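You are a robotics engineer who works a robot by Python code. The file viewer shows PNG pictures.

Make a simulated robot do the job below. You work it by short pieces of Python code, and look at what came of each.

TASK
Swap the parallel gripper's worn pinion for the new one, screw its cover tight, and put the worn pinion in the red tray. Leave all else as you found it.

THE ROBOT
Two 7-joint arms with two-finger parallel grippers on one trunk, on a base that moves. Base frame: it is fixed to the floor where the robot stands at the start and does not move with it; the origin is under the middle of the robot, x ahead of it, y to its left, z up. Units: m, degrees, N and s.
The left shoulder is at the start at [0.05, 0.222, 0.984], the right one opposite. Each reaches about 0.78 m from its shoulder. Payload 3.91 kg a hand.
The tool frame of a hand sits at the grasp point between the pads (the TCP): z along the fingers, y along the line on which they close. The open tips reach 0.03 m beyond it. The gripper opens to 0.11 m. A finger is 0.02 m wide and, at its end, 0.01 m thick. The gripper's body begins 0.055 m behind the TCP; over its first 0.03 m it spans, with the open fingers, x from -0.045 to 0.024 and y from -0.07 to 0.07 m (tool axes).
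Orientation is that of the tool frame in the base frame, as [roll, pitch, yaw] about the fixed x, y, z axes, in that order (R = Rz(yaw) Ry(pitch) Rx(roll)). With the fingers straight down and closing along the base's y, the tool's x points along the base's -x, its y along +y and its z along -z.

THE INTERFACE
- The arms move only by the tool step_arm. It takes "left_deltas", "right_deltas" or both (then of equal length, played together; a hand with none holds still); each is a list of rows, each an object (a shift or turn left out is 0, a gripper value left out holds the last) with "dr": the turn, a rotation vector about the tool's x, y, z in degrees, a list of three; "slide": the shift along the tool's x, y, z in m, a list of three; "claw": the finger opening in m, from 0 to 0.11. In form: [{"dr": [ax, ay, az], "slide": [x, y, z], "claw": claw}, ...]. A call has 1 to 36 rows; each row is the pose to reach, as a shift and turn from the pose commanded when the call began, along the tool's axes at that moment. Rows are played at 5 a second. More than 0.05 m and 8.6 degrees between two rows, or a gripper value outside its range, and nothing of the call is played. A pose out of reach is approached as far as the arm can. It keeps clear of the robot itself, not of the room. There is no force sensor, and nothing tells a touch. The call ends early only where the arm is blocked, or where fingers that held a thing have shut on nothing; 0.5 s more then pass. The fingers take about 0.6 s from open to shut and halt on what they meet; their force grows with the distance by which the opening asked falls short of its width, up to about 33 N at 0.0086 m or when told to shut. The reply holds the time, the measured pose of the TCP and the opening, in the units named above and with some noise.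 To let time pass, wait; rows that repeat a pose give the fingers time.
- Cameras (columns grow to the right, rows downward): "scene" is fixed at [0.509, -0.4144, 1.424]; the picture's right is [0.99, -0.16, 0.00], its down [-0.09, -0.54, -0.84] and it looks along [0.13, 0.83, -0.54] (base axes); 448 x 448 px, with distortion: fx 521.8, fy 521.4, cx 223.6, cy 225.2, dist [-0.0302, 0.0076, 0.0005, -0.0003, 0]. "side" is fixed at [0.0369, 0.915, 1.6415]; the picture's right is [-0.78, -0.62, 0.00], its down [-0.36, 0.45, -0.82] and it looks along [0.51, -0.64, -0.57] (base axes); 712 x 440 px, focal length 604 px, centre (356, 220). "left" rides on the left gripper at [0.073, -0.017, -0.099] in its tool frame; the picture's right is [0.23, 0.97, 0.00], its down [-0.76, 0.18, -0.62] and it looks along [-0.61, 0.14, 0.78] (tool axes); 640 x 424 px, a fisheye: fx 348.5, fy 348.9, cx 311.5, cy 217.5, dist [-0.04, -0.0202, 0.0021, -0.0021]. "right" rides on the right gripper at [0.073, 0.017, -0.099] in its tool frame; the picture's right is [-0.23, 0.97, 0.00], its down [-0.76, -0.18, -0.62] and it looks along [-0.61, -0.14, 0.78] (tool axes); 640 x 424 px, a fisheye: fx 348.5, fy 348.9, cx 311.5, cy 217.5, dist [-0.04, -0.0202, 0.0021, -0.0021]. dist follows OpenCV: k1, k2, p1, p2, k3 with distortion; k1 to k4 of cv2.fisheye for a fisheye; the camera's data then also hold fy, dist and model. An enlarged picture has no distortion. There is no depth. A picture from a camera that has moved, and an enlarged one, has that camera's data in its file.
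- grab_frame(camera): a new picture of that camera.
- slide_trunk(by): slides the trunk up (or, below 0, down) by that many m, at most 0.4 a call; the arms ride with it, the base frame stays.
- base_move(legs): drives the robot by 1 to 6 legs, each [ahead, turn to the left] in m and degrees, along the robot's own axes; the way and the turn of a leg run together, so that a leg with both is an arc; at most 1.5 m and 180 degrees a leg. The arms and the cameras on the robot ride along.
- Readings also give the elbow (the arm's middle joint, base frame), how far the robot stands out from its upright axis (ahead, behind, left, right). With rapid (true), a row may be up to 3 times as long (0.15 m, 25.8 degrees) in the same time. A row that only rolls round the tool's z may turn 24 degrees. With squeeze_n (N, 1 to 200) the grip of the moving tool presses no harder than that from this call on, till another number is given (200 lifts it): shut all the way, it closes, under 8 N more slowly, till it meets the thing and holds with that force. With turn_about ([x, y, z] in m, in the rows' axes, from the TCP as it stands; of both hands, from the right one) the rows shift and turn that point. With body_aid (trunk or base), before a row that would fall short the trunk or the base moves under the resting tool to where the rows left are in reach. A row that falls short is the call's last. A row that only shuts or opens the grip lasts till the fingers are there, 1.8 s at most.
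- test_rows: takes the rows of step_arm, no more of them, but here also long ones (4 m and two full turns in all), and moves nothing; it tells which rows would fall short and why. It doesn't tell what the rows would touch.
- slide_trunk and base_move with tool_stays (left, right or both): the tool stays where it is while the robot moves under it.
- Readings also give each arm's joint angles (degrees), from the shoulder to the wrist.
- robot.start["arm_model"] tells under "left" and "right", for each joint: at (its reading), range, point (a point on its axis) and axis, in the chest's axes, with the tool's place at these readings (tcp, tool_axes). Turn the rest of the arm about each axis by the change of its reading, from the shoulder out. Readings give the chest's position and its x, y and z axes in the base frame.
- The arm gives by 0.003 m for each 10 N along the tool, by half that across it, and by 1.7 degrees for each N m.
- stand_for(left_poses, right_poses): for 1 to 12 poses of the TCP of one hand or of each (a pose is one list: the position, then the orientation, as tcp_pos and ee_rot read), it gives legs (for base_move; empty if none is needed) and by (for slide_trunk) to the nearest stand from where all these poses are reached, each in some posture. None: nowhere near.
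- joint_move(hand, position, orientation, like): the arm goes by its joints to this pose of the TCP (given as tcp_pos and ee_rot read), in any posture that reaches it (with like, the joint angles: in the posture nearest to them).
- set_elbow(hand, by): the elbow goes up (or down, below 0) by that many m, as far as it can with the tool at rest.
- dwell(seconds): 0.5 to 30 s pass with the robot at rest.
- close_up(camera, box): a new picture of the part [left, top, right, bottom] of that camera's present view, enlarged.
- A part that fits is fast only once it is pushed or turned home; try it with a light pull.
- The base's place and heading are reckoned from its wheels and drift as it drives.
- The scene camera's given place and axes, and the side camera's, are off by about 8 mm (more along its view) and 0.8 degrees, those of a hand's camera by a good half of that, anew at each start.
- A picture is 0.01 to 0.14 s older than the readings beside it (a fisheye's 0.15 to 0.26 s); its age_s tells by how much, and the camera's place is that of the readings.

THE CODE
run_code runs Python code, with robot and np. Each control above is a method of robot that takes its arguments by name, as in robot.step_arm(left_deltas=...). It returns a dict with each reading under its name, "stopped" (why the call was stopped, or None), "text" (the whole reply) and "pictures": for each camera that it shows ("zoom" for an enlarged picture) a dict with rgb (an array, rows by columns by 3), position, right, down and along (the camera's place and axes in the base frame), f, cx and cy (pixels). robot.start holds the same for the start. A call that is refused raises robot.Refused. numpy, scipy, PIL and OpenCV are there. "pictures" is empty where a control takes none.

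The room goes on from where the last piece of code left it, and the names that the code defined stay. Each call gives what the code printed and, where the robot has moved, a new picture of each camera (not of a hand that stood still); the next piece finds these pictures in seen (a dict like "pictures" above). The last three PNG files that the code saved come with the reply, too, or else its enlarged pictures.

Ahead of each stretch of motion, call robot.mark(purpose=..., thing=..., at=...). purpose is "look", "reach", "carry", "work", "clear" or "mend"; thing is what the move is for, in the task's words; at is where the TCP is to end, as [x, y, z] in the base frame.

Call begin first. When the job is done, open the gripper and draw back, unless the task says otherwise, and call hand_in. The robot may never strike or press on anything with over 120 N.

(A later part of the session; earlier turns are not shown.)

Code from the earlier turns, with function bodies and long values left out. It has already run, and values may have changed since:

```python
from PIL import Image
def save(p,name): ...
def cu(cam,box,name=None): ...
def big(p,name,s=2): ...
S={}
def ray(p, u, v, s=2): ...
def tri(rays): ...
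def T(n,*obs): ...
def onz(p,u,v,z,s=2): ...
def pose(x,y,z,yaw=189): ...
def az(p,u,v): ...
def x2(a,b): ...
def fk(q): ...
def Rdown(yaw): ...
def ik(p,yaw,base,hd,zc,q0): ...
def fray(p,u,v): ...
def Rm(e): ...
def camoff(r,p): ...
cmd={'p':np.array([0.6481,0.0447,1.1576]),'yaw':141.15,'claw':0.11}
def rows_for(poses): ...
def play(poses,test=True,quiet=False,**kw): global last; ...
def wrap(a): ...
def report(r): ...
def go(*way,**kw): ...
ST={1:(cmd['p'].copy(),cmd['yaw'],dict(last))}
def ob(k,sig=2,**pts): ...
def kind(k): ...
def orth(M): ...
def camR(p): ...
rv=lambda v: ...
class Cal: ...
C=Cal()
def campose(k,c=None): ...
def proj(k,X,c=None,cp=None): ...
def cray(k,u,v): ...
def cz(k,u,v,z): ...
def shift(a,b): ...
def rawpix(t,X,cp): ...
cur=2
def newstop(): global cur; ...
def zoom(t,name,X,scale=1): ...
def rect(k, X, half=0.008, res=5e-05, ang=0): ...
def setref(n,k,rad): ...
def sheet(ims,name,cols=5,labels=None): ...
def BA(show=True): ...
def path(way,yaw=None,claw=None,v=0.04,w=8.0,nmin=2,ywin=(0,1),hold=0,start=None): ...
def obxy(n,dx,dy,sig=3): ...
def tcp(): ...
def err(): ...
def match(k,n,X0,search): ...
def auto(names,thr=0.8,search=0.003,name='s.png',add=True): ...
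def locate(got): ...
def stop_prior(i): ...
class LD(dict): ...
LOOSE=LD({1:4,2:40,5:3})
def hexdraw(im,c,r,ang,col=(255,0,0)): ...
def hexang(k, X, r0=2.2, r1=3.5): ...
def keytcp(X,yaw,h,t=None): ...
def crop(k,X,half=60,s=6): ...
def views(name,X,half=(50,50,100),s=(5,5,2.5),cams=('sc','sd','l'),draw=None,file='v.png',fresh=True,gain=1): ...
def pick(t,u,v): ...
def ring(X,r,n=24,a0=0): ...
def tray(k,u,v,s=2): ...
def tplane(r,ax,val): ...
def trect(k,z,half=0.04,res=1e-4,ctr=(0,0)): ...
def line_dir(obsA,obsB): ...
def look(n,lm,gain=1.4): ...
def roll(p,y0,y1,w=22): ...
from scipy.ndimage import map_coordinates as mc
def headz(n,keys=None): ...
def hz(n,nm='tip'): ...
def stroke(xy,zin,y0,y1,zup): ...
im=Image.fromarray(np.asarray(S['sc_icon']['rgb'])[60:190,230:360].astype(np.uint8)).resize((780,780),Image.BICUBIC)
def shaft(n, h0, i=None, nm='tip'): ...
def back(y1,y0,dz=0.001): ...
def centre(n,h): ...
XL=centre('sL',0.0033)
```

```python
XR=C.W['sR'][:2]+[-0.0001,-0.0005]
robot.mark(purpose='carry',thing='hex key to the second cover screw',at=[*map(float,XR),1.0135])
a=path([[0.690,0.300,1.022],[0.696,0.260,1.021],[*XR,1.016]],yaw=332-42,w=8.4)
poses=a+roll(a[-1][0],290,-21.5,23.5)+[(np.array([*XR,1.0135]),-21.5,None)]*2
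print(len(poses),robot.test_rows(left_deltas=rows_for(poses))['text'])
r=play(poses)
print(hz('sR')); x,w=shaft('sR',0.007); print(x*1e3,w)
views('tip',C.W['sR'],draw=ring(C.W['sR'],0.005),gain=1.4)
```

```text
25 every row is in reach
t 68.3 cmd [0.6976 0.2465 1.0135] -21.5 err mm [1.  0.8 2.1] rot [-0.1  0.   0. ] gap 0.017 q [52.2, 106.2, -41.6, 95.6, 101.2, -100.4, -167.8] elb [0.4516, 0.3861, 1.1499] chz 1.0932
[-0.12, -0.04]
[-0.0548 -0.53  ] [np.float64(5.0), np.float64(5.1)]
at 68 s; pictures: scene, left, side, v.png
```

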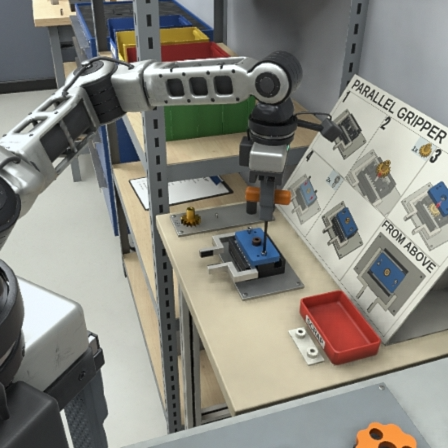

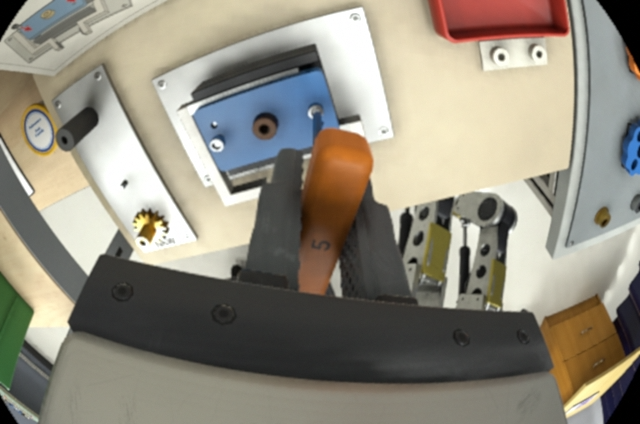

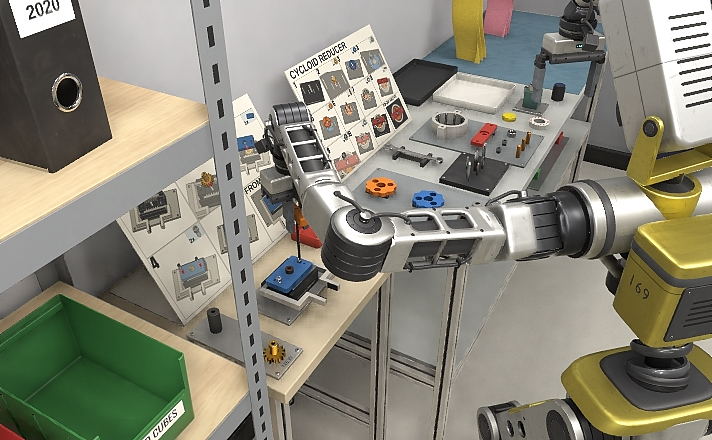

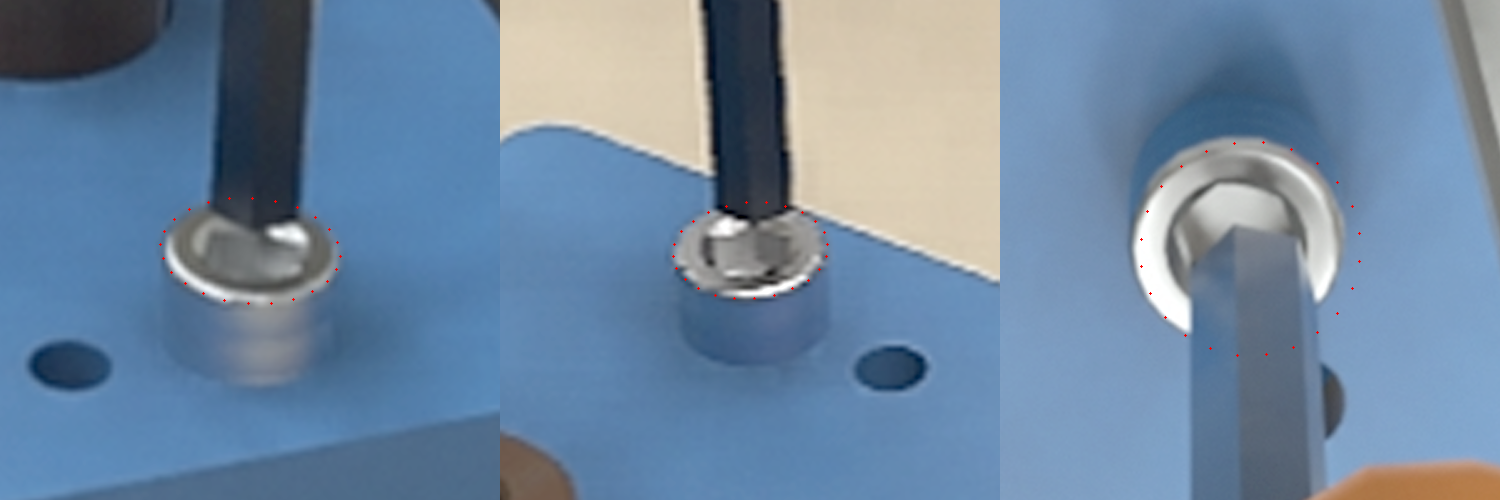

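```python
XR=cmd['p'][:2]-x
robot.mark(purpose='work',thing='loosen the second cover screw',at=[*map(float,XR),1.0077])
stroke(XR,1.0077,-21.5,305,1.0144); h=hz('sR'); print(h)
for j in range(1,5):
    exp=-0.08+0.894+0.833*(j-1)
    assert abs(h[0]-exp)<0.25,(h,exp)
    back(305,0.5); XR=centre('sR',exp*1e-3)
    stroke(XR,1.0077+0.00084*j,0.5,305 if j<4 else 288,1.0144+0.00084*j); h=hz('sR'); print(h)
views('tip',C.W['sR']+[0,0,0.003],gain=1.4)
```

```text
t 73.6 cmd [0.6976 0.247  1.0144] 305.0 err mm [ 1.4  0.5 -0.9] rot [ 0.  -0.3 -0.3] gap 0.017 q [23.8, 121.6, -33.3, 95.6, 118.3, -82.0, 151.8] elb [0.4378, 0.3637, 1.2325] chz 1.0935
[0.78, 0.84]
t 77.4 cmd [0.6976 0.247  1.0134] 0.5 err mm [-0.9 -1.  -0.4] rot [ 0.  -0.1  0. ] gap 0.017 q [51.4, 106.8, -41.5, 95.9, 101.6, -99.8, -145.9] elb [0.453, 0.3879, 1.1501] chz 1.0934
head [0.76, 0.82] shaft off [-0.38 -0.3 ] [4.8 5.7]
t 82.5 cmd [0.698  0.2473 1.0152] 305.0 err mm [0.5 1.2 1.3] rot [-0.1 -0.1 -0.1] gap 0.017 q [24.9, 121.0, -33.2, 95.4, 117.4, -83.3, 152.3] elb [0.4359, 0.3649, 1.2321] chz 1.0935
[1.62, 1.62]
t 86.2 cmd [0.698  0.2473 1.0142] 0.5 err mm [ 0.6  0.4 -0.8] rot [-0.1  0.1  0. ] gap 0.017 q [51.4, 106.3, -41.1, 95.4, 101.3, -100.3, -146.0] elb [0.4547, 0.3886, 1.1519] chz 1.0935
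head [1.62, 1.62] shaft off [ 0.74 -0.33] [4.8 5.6]
t 91.1 cmd [0.6973 0.2476 1.0161] 305.0 err mm [-0.3  0.8 -0.6] rot [ 0.2 -0.3 -0.1] gap 0.017 q [25.2, 121.0, -33.6, 95.6, 117.5, -83.0, 152.3] elb [0.4331, 0.365, 1.2306] chz 1.0938
[2.44, 2.48]
t 94.8 cmd [0.6973 0.2476 1.0151] 0.5 err mm [ 1.2  0.6 -0.4] rot [0.  0.1 0. ] gap 0.017 q [51.7, 106.4, -41.4, 95.5, 101.4, -100.4, -146.0] elb [0.451, 0.3871, 1.1511] chz 1.0938
head [2.44, 2.46] shaft off [0.08 0.11] [4.8 5.7]
t 99.7 cmd [0.6972 0.2475 1.0169] 305.0 err mm [ 0.8  0.6 -0.3] rot [0.1 0.  0. ] gap 0.017 q [25.2, 120.8, -33.1, 95.7, 117.1, -83.4, 152.8] elb [0.4347, 0.3636, 1.2278] chz 1.0939
[3.32, 3.32]
t 103.4 cmd [0.6972 0.2475 1.0159] 0.5 err mm [0.6 0.4 0.1] rot [-0.1  0.  -0.2] gap 0.017 q [52.1, 106.4, -41.5, 95.5, 101.3, -100.4, -146.2] elb [0.4527, 0.3871, 1.147] chz 1.0939
head [3.32, 3.32] shaft off [ 0.92 -0.36] [4.8 5.7]
t 108.3 cmd [0.6963 0.2479 1.0178] 288.0 err mm [1.7 1.  0.3] rot [-0.2 -0.1  0. ] gap 0.017 q [27.8, 118.8, -33.0, 95.4, 115.1, -86.0, 136.7] elb [0.4363, 0.3695, 1.22] chz 1.0939
[3.9, 3.76]
at 108 s; pictures: scene, left, side, v.png
```

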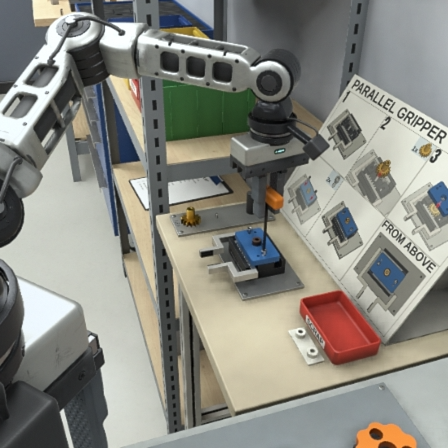

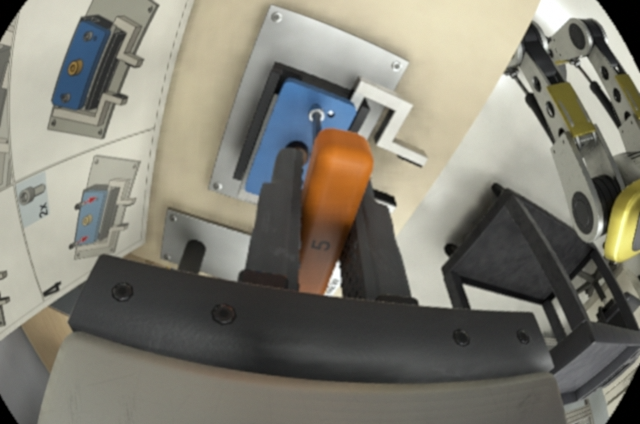

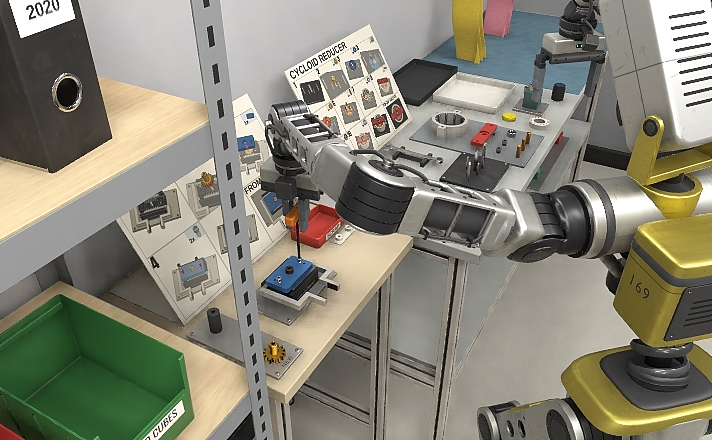

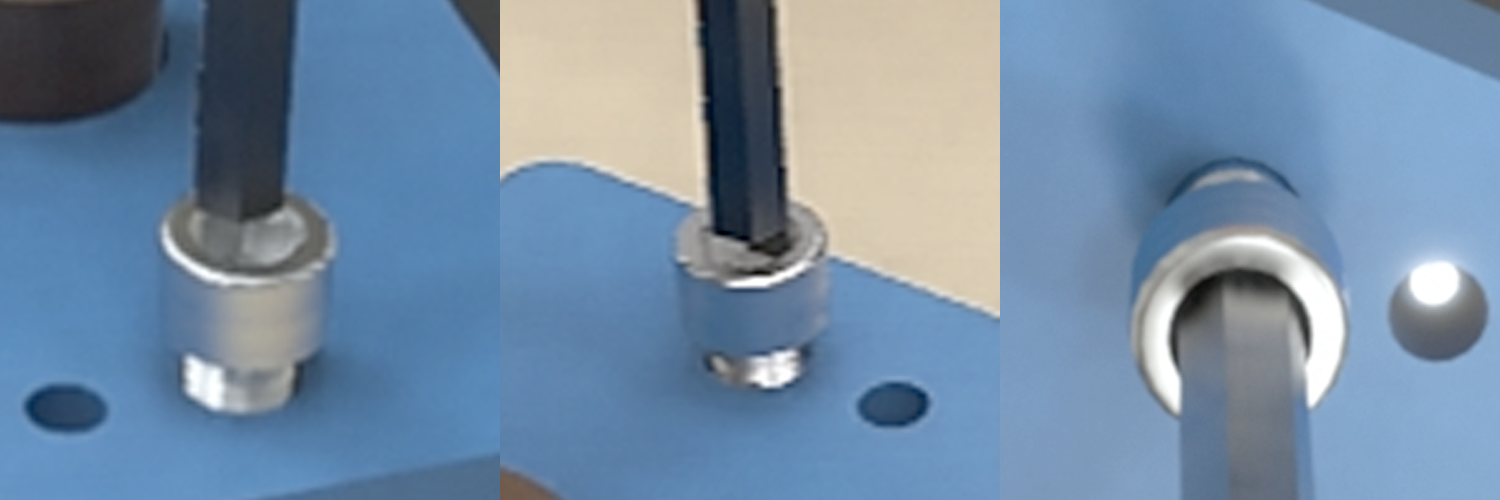

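```python
tgt=keytcp(C.W['kh'],278.5,0.0035)
robot.mark(purpose='carry',thing='hex key to its holder',at=[float(tgt[0]),float(tgt[1]),0.966])
r=go([0.698,0.262,1.034],[0.718,0.43,1.03],tgt,yaw=278.5,hold=2)
newstop(); views('tip',C.W['kh']+[0,0,0.002],draw=np.r_[ring(C.W['kh'],0.0035,12),[C.W['kh']+[0,0,h] for h in (0.004,0.008,0.012,0.016)]],gain=1.8)
print(shaft('kh',0.009))
```

```text
t 111.0 cmd [0.7206 0.4466 1.0126] 278.5 err mm [ 0.  -0.3 -0.9] rot [-0.3 -0.1  0. ] gap 0.017 q [36.6, 113.9, -49.7, 58.2, 111.7, -91.5, 89.4] elb [0.4397, 0.3823, 1.1881] chz 1.0939
(array([-0.0011,  0.0012]), [np.float64(5.2), np.float64(4.8)])
at 111 s; pictures: scene, left, side, v.png
```

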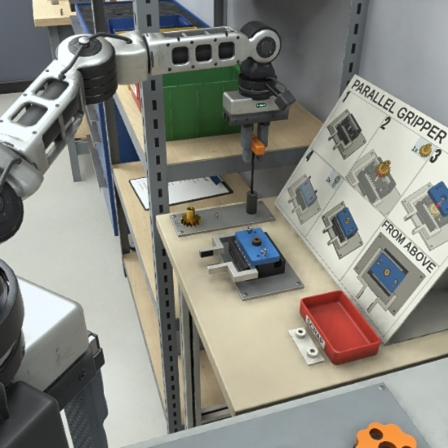

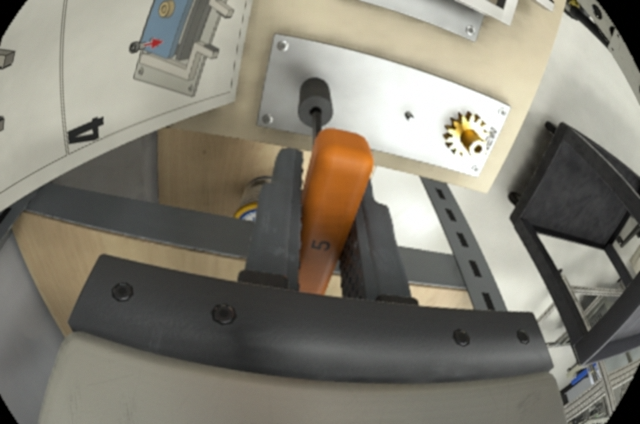

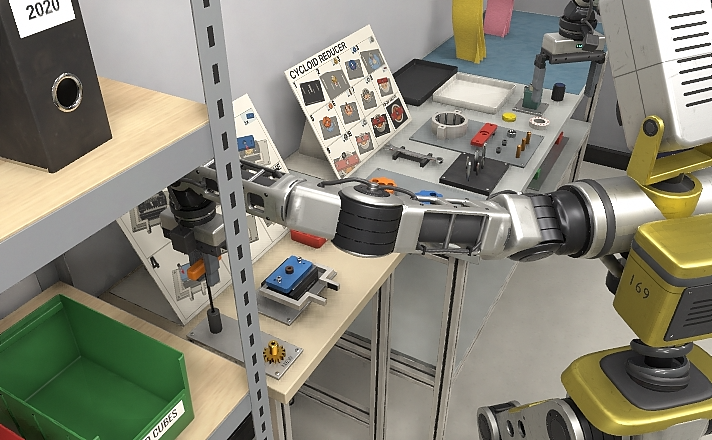

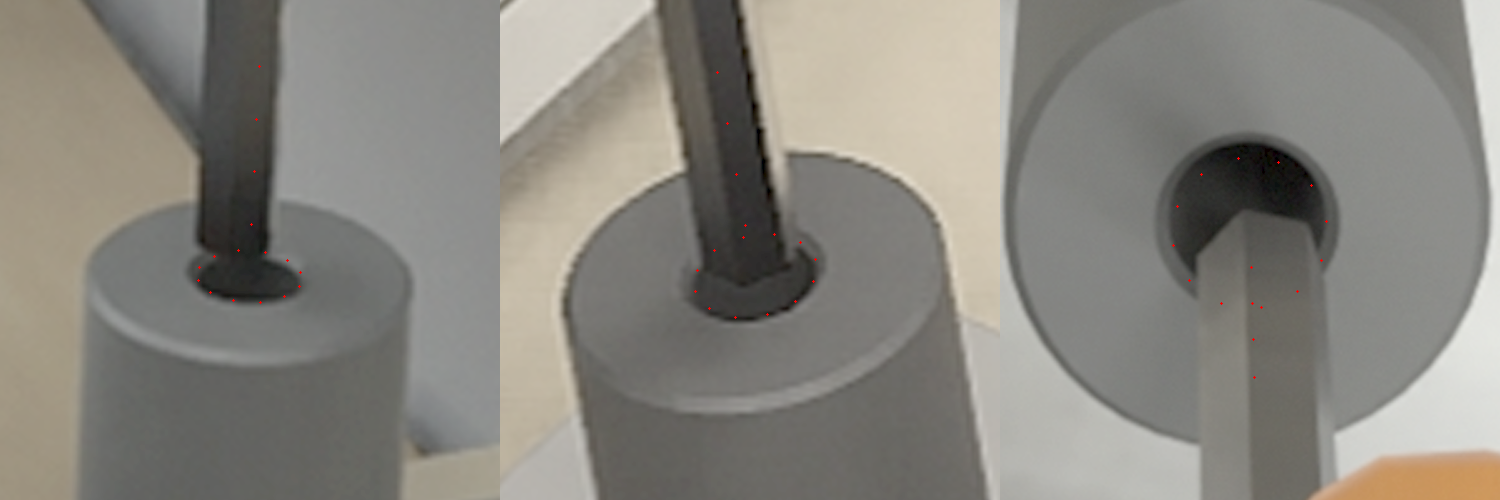

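```python
p=cmd['p']+[0.0011,-0.001,0]; y=278.5
r=play([(p,y,None),(p-[0,0,0.002],y,None),(p-[0,0,0.007],y,None),(p-[0,0,0.017],y,None),(p-[0,0,0.03],y,None),(p-[0,0,0.041],y,None),(p-[0,0,0.0463],y,None)])
assert abs(err()[2])<0.003
KEYHOME=cmd['p'].copy()
robot.mark(purpose='clear',thing='hex key',at=[float(p[0]),float(p[1]),1.03])
r=play([(KEYHOME,y,0.04)])
COV=(C.W['sL']+C.W['sR'])/2; COV[2]=C.W['dL'][2]
robot.mark(purpose='reach',thing='cover',at=[float(COV[0]),float(COV[1]),0.9275])
ps=path([[p[0],p[1],1.02],[0.714,0.40,1.032],[0.696,0.30,0.99],[COV[0],COV[1],0.952]],hold=2)
ps=[(a,b,0.064 if i>4 else 0.04) for i,(a,b,c) in enumerate(ps)]
r=play(ps)
newstop(); g=auto(['hub','dL','dR','fFR','fNR','fFL']); locate(g)
k=zoom('l','cov',COV,2.2); big(S[k],'a.png')
```

```text
t 112.8 cmd [0.7217 0.4456 0.9663] 278.5 err mm [1.5 0.1 0.5] rot [-0.2  0.   0.2] gap 0.017 q [40.0, 112.3, -58.3, 60.9, 112.6, -85.0, 90.3] elb [0.4413, 0.3838, 1.1739] chz 1.0939
t 113.3 cmd [0.7217 0.4456 0.9663] 278.5 err mm [ 1.6 -0.1  0.5] rot [-0.2  0.   0.2] gap 0.0399 q [40.0, 112.3, -58.3, 60.9, 112.6, -85.0, 90.3] elb [0.4426, 0.3873, 1.1752] chz 1.0939
t 116.4 cmd [0.6927 0.2806 0.952 ] 278.5 err mm [ 0.5 -0.6  1.1] rot [-0.2  0.   0.2] gap 0.0638 q [35.8, 117.3, -50.2, 97.3, 110.9, -77.1, 123.6] elb [0.4292, 0.3824, 1.2001] chz 1.0937
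hub ncc 0.94 [ 1.01 -0.1 ]; dL ncc 0.97 [ 0.98 -0.04]; dR ncc 0.96 [ 0.73 -0.1 ]; fFR out of view
fNR ncc 0.68 [ 1.01 -0.18]; fFL ncc 0.52 [-3.   2.9]; 
seen - read: mm [-0.94  0.14 -0.13] deg [ 0.01 -0.    0.07] rms 0.54 tcp [0.692  0.2804 0.9524]
at 116 s; pictures: scene, left, side, s.png, a.png
```

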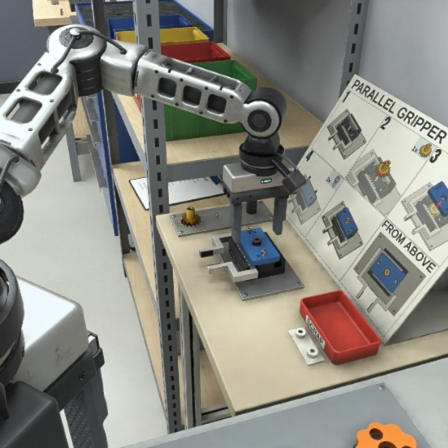

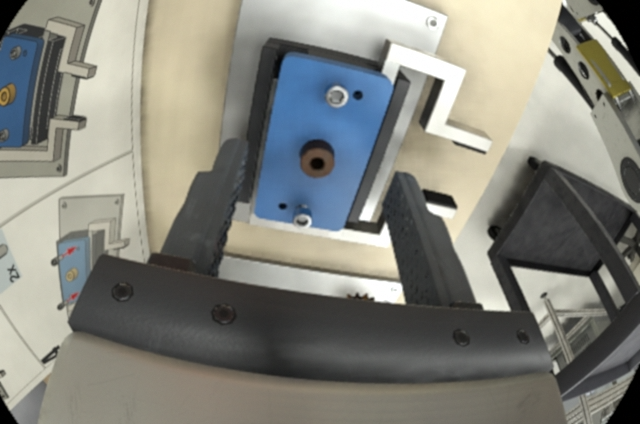

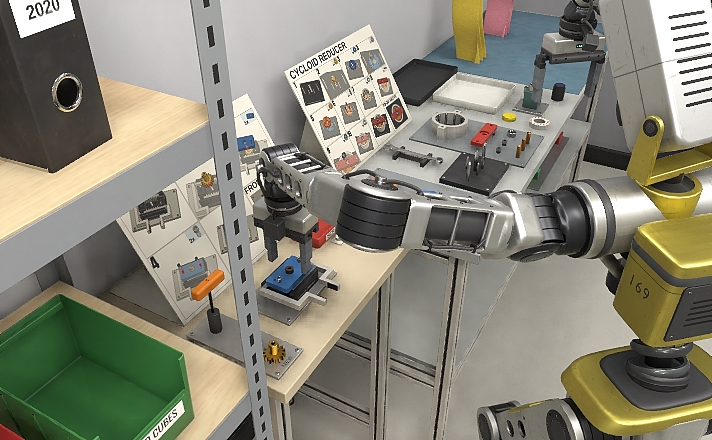

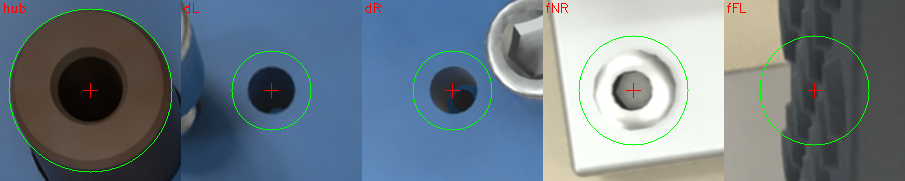

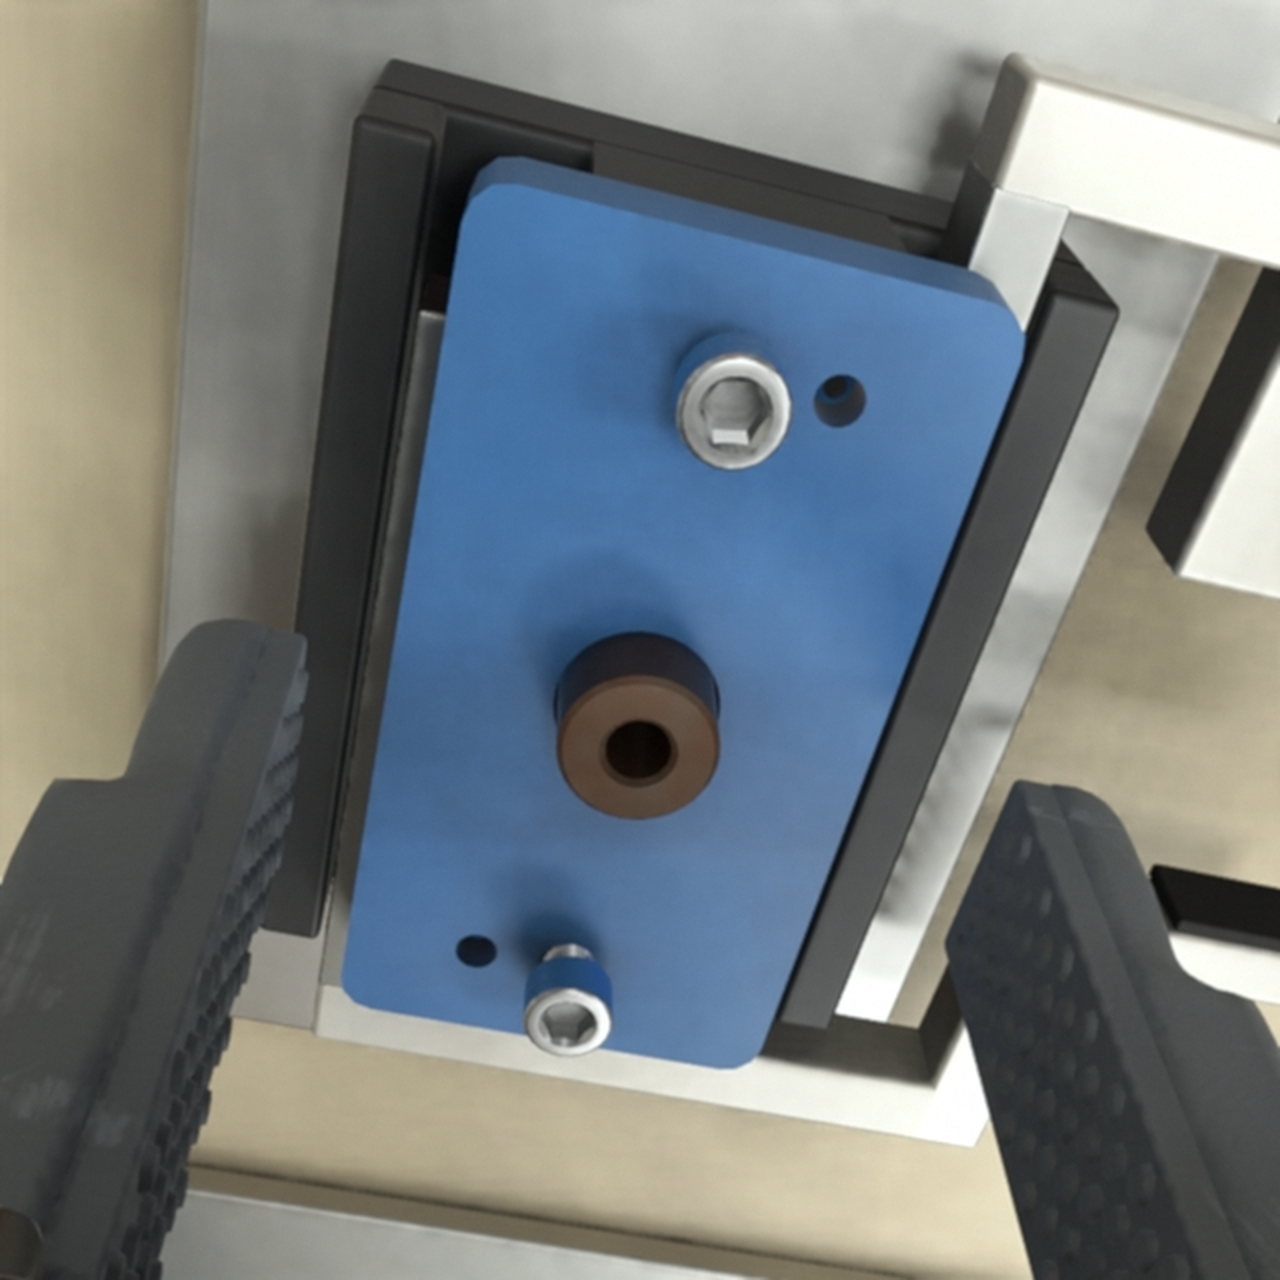

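```python
k=f'l{cur}_cov'; KCOV=k
FA=np.radians(8.5); FR=np.array([[np.cos(FA),-np.sin(FA),0],[np.sin(FA),np.cos(FA),0],[0,0,1]])
def fx(X): return FR.T@(np.array(X)-[COV[0],COV[1],0])*1e3
def unfx(a,b,z): return FR@np.array([a*1e-3,b*1e-3,z])+[COV[0],COV[1],0]
for n,o in dict(wallN=[(k,1118,311),('sc_cov',303,688),('sd_cov',943,348)],wallF=[(k,356,120),('sc_cov',783,595)],jawR=[(k,1034,80),('sc_cov',451,738),('sd_cov',918,271)],jawL=[(k,316,1036),('sd_cov',236,603)],plate=[('sc_new',222,686),('sd_key',1123,645)],tab=[('sc_all',314,433),('sd_all',571,787)],hplate=[('sc_hold6',217,270),('sd_hold6',855,571)],
   t1=[('sc_hold',175,155),('sd_hold',835,300)],t2=[('sc_hold',460,588),('sd_hold',1018,120)],t3=[('sc_hold',812,498),('sd_hold',845,63)],t4=[('sc_hold',495,87),('sd_hold',650,235)]).items():
    x,e=tri([cray(*a) for a in o]); print(n,x,fx(x),np.round(np.array(e)*1e3,2))
for uv in [(450,290),(350,930),(1005,410),(775,1020),(600,202),(900,285),(400,1010),(700,1066)]: print(fx(cz(k,*uv,COV[2])))
```

```text
wallN [0.6636 0.2313 0.894 ] [-36.1507 -44.4546 893.9506] [0.46 0.49 0.28]
wallF [0.7346 0.2419 0.8937] [ 35.6281 -44.4945 893.7148] [0. 0.]
jawR [0.6808 0.2177 0.8933] [-21.0709 -60.4295 893.344 ] [0.09 0.22 0.28]
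jawL [0.7109 0.3447 0.8933] [ 27.4063  60.7127 893.2593] [0.06 0.06]
plate [0.5663 0.3866 0.8586] [-109.3913  123.5749  858.6463] [0.24 0.24]
tab [0.5296 0.4713 0.8576] [-133.1267  212.7396  857.6007] [0.1 0.1]
hplate [0.7048 0.1097 0.8624] [ -13.3278 -170.8355  862.3984] [0.01 0.01]
t1 [0.7348 0.1492 0.8862] [  22.19   -136.2174  886.1732] [0.71 0.71]
t2 [0.7514 0.0358 0.8858] [  21.8425 -250.819   885.7711] [0.06 0.06]
t3 [0.8189 0.0452 0.8864] [  89.9991 -251.5006  886.3913] [0.31 0.31]
t4 [0.8033 0.1589 0.8862] [  91.4032 -136.6636  886.1858] [0.18 0.18]
[ 25.0001 -35.5834 904.9743]
[ 24.9365  34.2635 904.9743]
[-25.3657 -36.5189 904.9743]
[-25.2731  36.2332 904.9743]
[ 13.9252 -45.2366 904.9743]
[-12.6353 -44.549  904.9743]
[ 17.8148  44.4815 904.9743]
[-18.5188  45.08   904.9743]
at 116 s; pictures: none, as the robot has not moved
```

```python
p=np.array([0.6932,0.2808,0.9268]); y=278.4
robot.mark(purpose='reach',thing='cover',at=list(map(float,p)))
r=play(path([p],yaw=y,v=0.012,claw=0.058)+[(p,y,0.058),(p,y,0.0)])
robot.mark(purpose='carry',thing='cover',at=list(map(float,p+[0,0,0.012])))
r=play([(p+[0,0,h],y,None) for h in (0.001,0.003,0.006,0.009,0.012,0.012)])
newstop(); k=zoom('sc','cov',COV); big(S[k],'a.png'); k=zoom('l','cov',COV+[0,0,0.012],2.4); big(S[k],'b.png',1)
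```

```text
t 118.2 cmd [0.6932 0.2808 0.9268] 278.4 err mm [0.7 0.  0.6] rot [ 0.2  0.  -0.2] gap 0.0492 q [35.7, 116.1, -53.8, 98.1, 109.5, -72.8, 123.5] elb [0.4322, 0.3833, 1.1959] chz 1.0937
t 119.5 cmd [0.6932 0.2808 0.9388] 278.4 err mm [-0.2 -0.7  0.3] rot [ 0.3 -0.1 -0.2] gap 0.0492 q [35.9, 116.8, -52.5, 97.9, 110.1, -74.4, 123.3] elb [0.4345, 0.3837, 1.1989] chz 1.0937
at 120 s; pictures: scene, left, side, a.png, b.png
```

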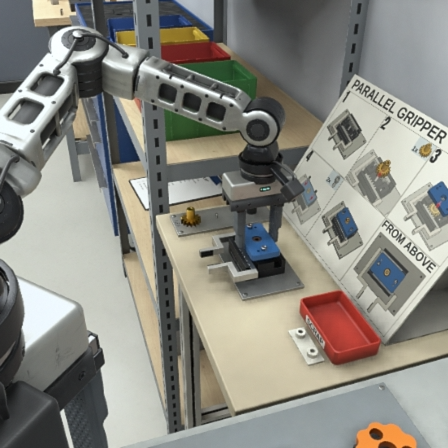

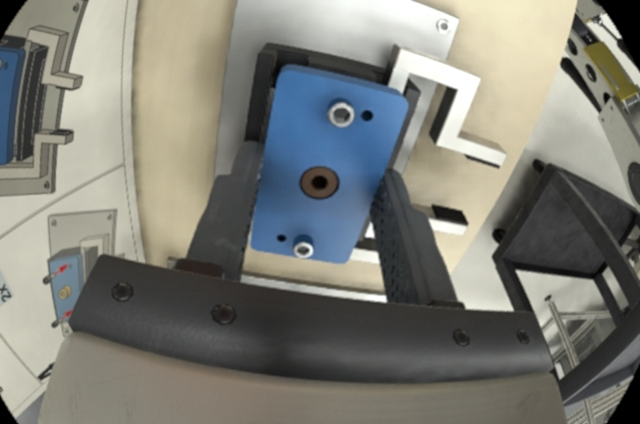

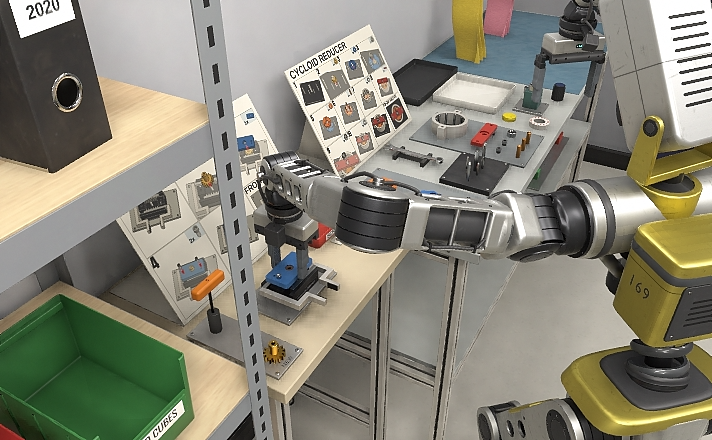

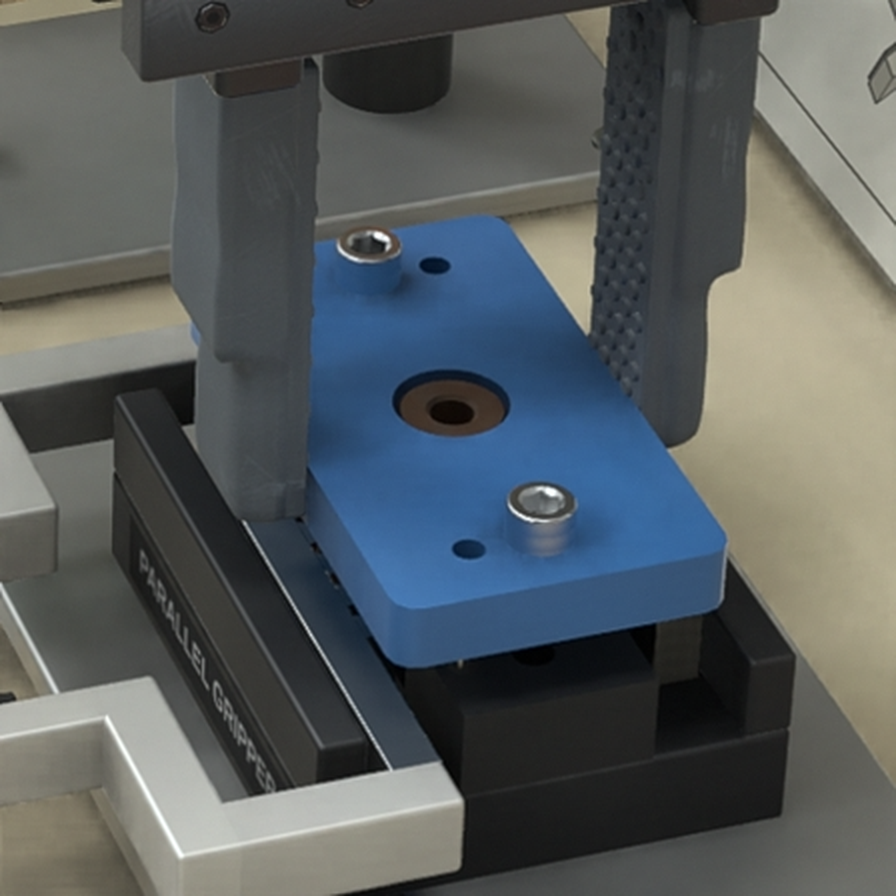

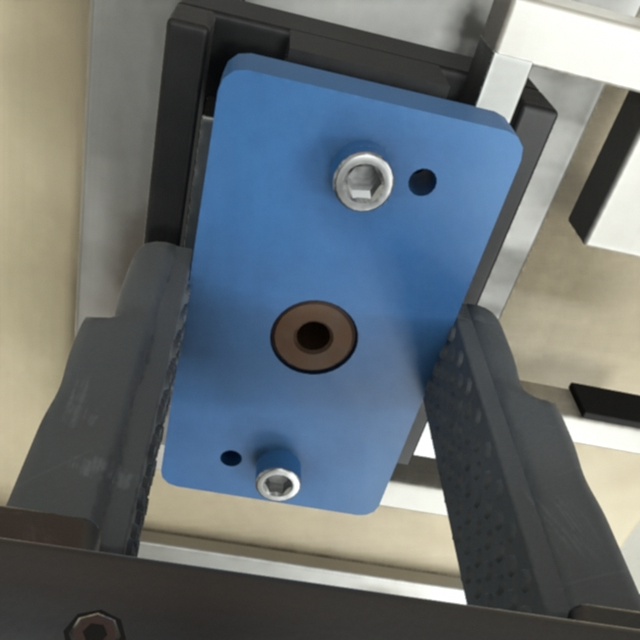

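```python
KREF=f'l{cur}_cov'; COVGRASP=(p.copy(),y)
REST=unfx(-70,-148,0.8909); print(REST)
robot.mark(purpose='carry',thing='cover',at=list(map(float,REST)))
a=path([p+[0,0,0.03],unfx(-12,-30,0.966),unfx(-62,-135,0.945),REST+[0,0,0.012]],yaw=264,v=0.03,ywin=(0.3,0.9))
r=play(a+[(REST+[0,0,h],264,None) for h in (0.006,0.003,0.001,0,0)])
newstop(); k=zoom('sc','cov',REST-[0,0,0.025]); big(S[k],'a.png')
k=zoom('sd','open',COV); big(S[k],'b.png')
```

```text
[0.6454 0.1239 0.8909]
t 123.6 cmd [0.6454 0.1239 0.8909] 264.0 err mm [-0.1 -0.6  0.5] rot [ 0.1 -0.2  0. ] gap 0.0492 q [21.5, 99.8, -30.2, 117.0, 94.4, -78.3, 145.2] elb [0.494, 0.3596, 1.1372] chz 1.0938
at 124 s; pictures: scene, left, side, a.png, b.png
```

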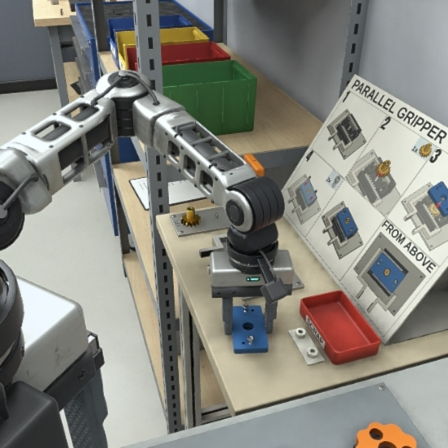

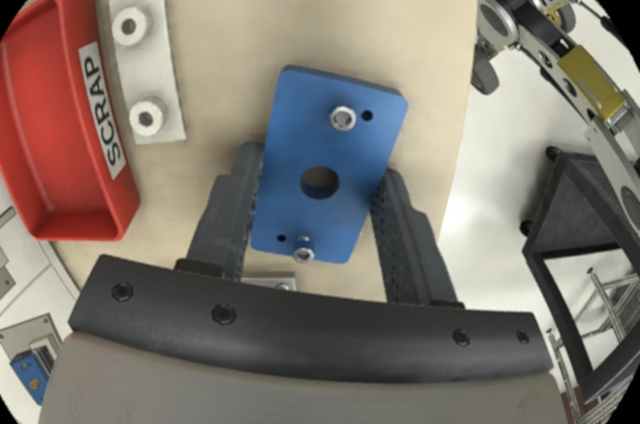

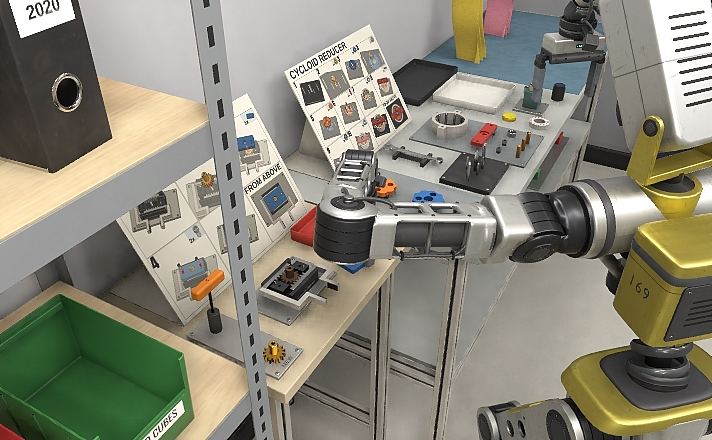

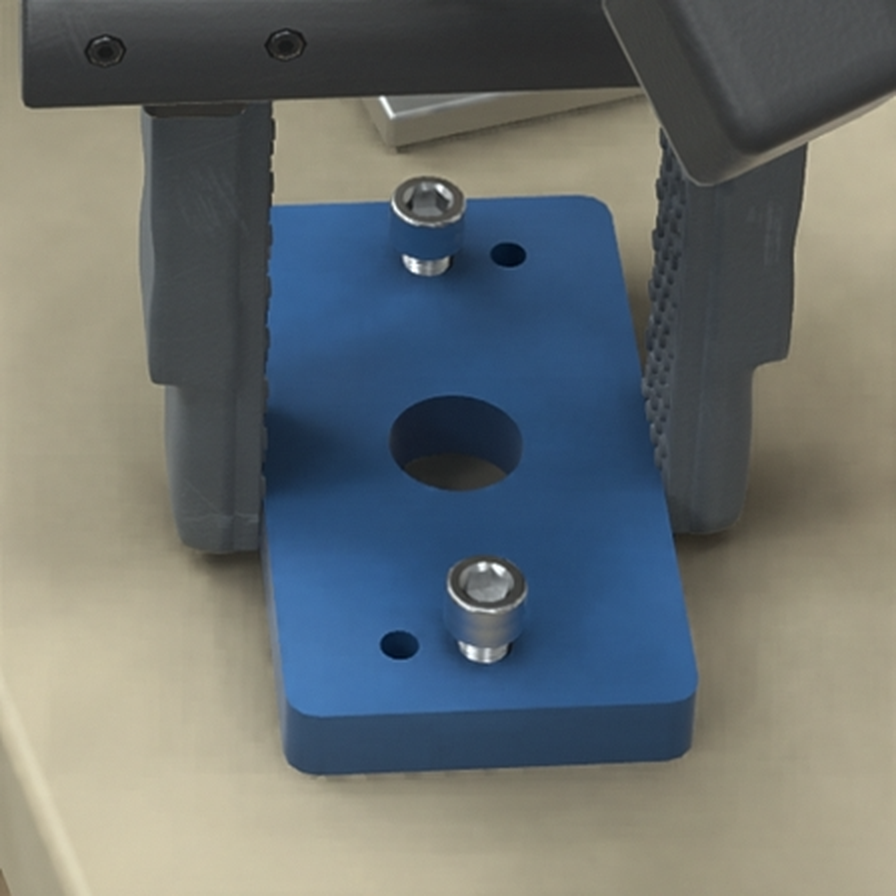

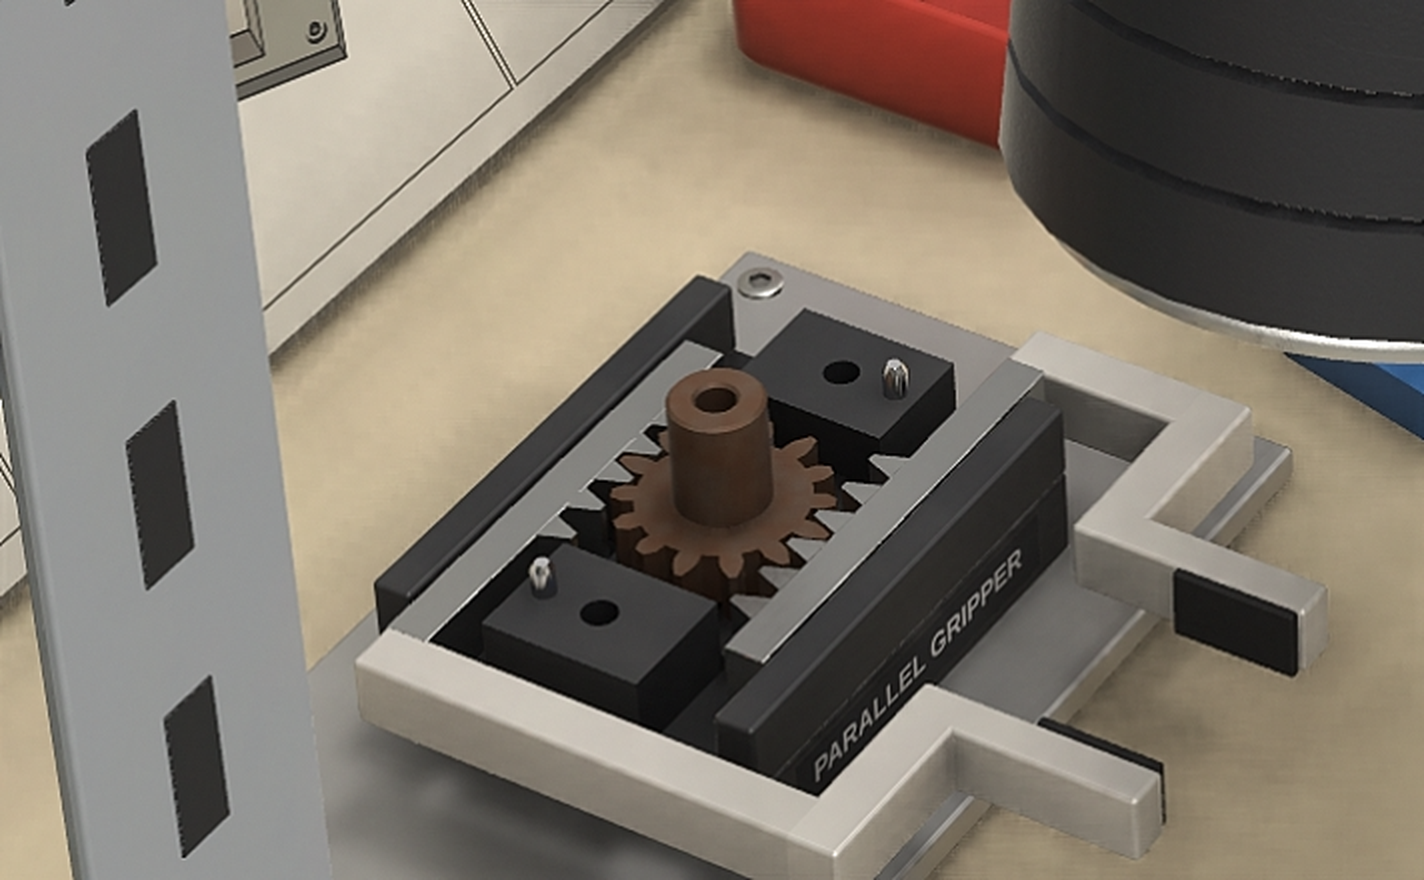

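```python
KOPEN_SD=f'sd{cur}_open'
robot.mark(purpose='clear',thing='cover',at=list(map(float,REST+[0,0,0.04])))
r=play([(REST,264,0.062)])
HUB=C.W['hub'].copy()
robot.mark(purpose='reach',thing='worn pinion',at=[float(HUB[0]),float(HUB[1]),0.928])
ps=path([REST+[0,0,0.035],unfx(-45,-95,0.957),unfx(-6,-14,0.962),[HUB[0],HUB[1],0.951]],yaw=278.5,hold=2,ywin=(0.25,0.9))
ps=[(a,b,0.03 if a[2]>0.94 else 0.062) for a,b,c in ps]
r=play(ps)
newstop(); g=auto(['hub','fNR','fFL'],thr=0.65); locate(g)
KOPEN=zoom('l','open',HUB-[0,0,0.02],2.0); big(S[KOPEN],'a.png')
KOPEN_SC=zoom('sc','open',HUB-[0,0,0.01]); big(S[KOPEN_SC],'b.png')
```

```text
t 124.2 cmd [0.6454 0.1239 0.8909] 264.0 err mm [ 0.4 -1.4 -1.2] rot [ 0.1 -0.2  0. ] gap 0.0623 q [21.4, 99.8, -30.4, 117.1, 94.3, -78.1, 145.3] elb [0.494, 0.3596, 1.1372] chz 1.0937
t 126.5 cmd [0.6926 0.2804 0.951 ] 278.5 err mm [-1.2  0.2  0.1] rot [ 0.1 -0.2 -0.2] gap 0.0303 q [34.9, 118.1, -50.4, 97.6, 111.7, -75.7, 122.6] elb [0.427, 0.3763, 1.2035] chz 1.0937
hub ncc 0.94 [ 0.63 -0.63]; fNR ncc 0.69 [ 0.93 -0.23]; fFL ncc 0.94 [ 0.13 -0.29]; 
seen - read: mm [-0.46  0.29  0.56] deg [-0.06  0.   -0.13] rms 0.57 tcp [0.6916 0.2808 0.9516]
at 127 s; pictures: scene, left, side, s.png, a.png, b.png
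```

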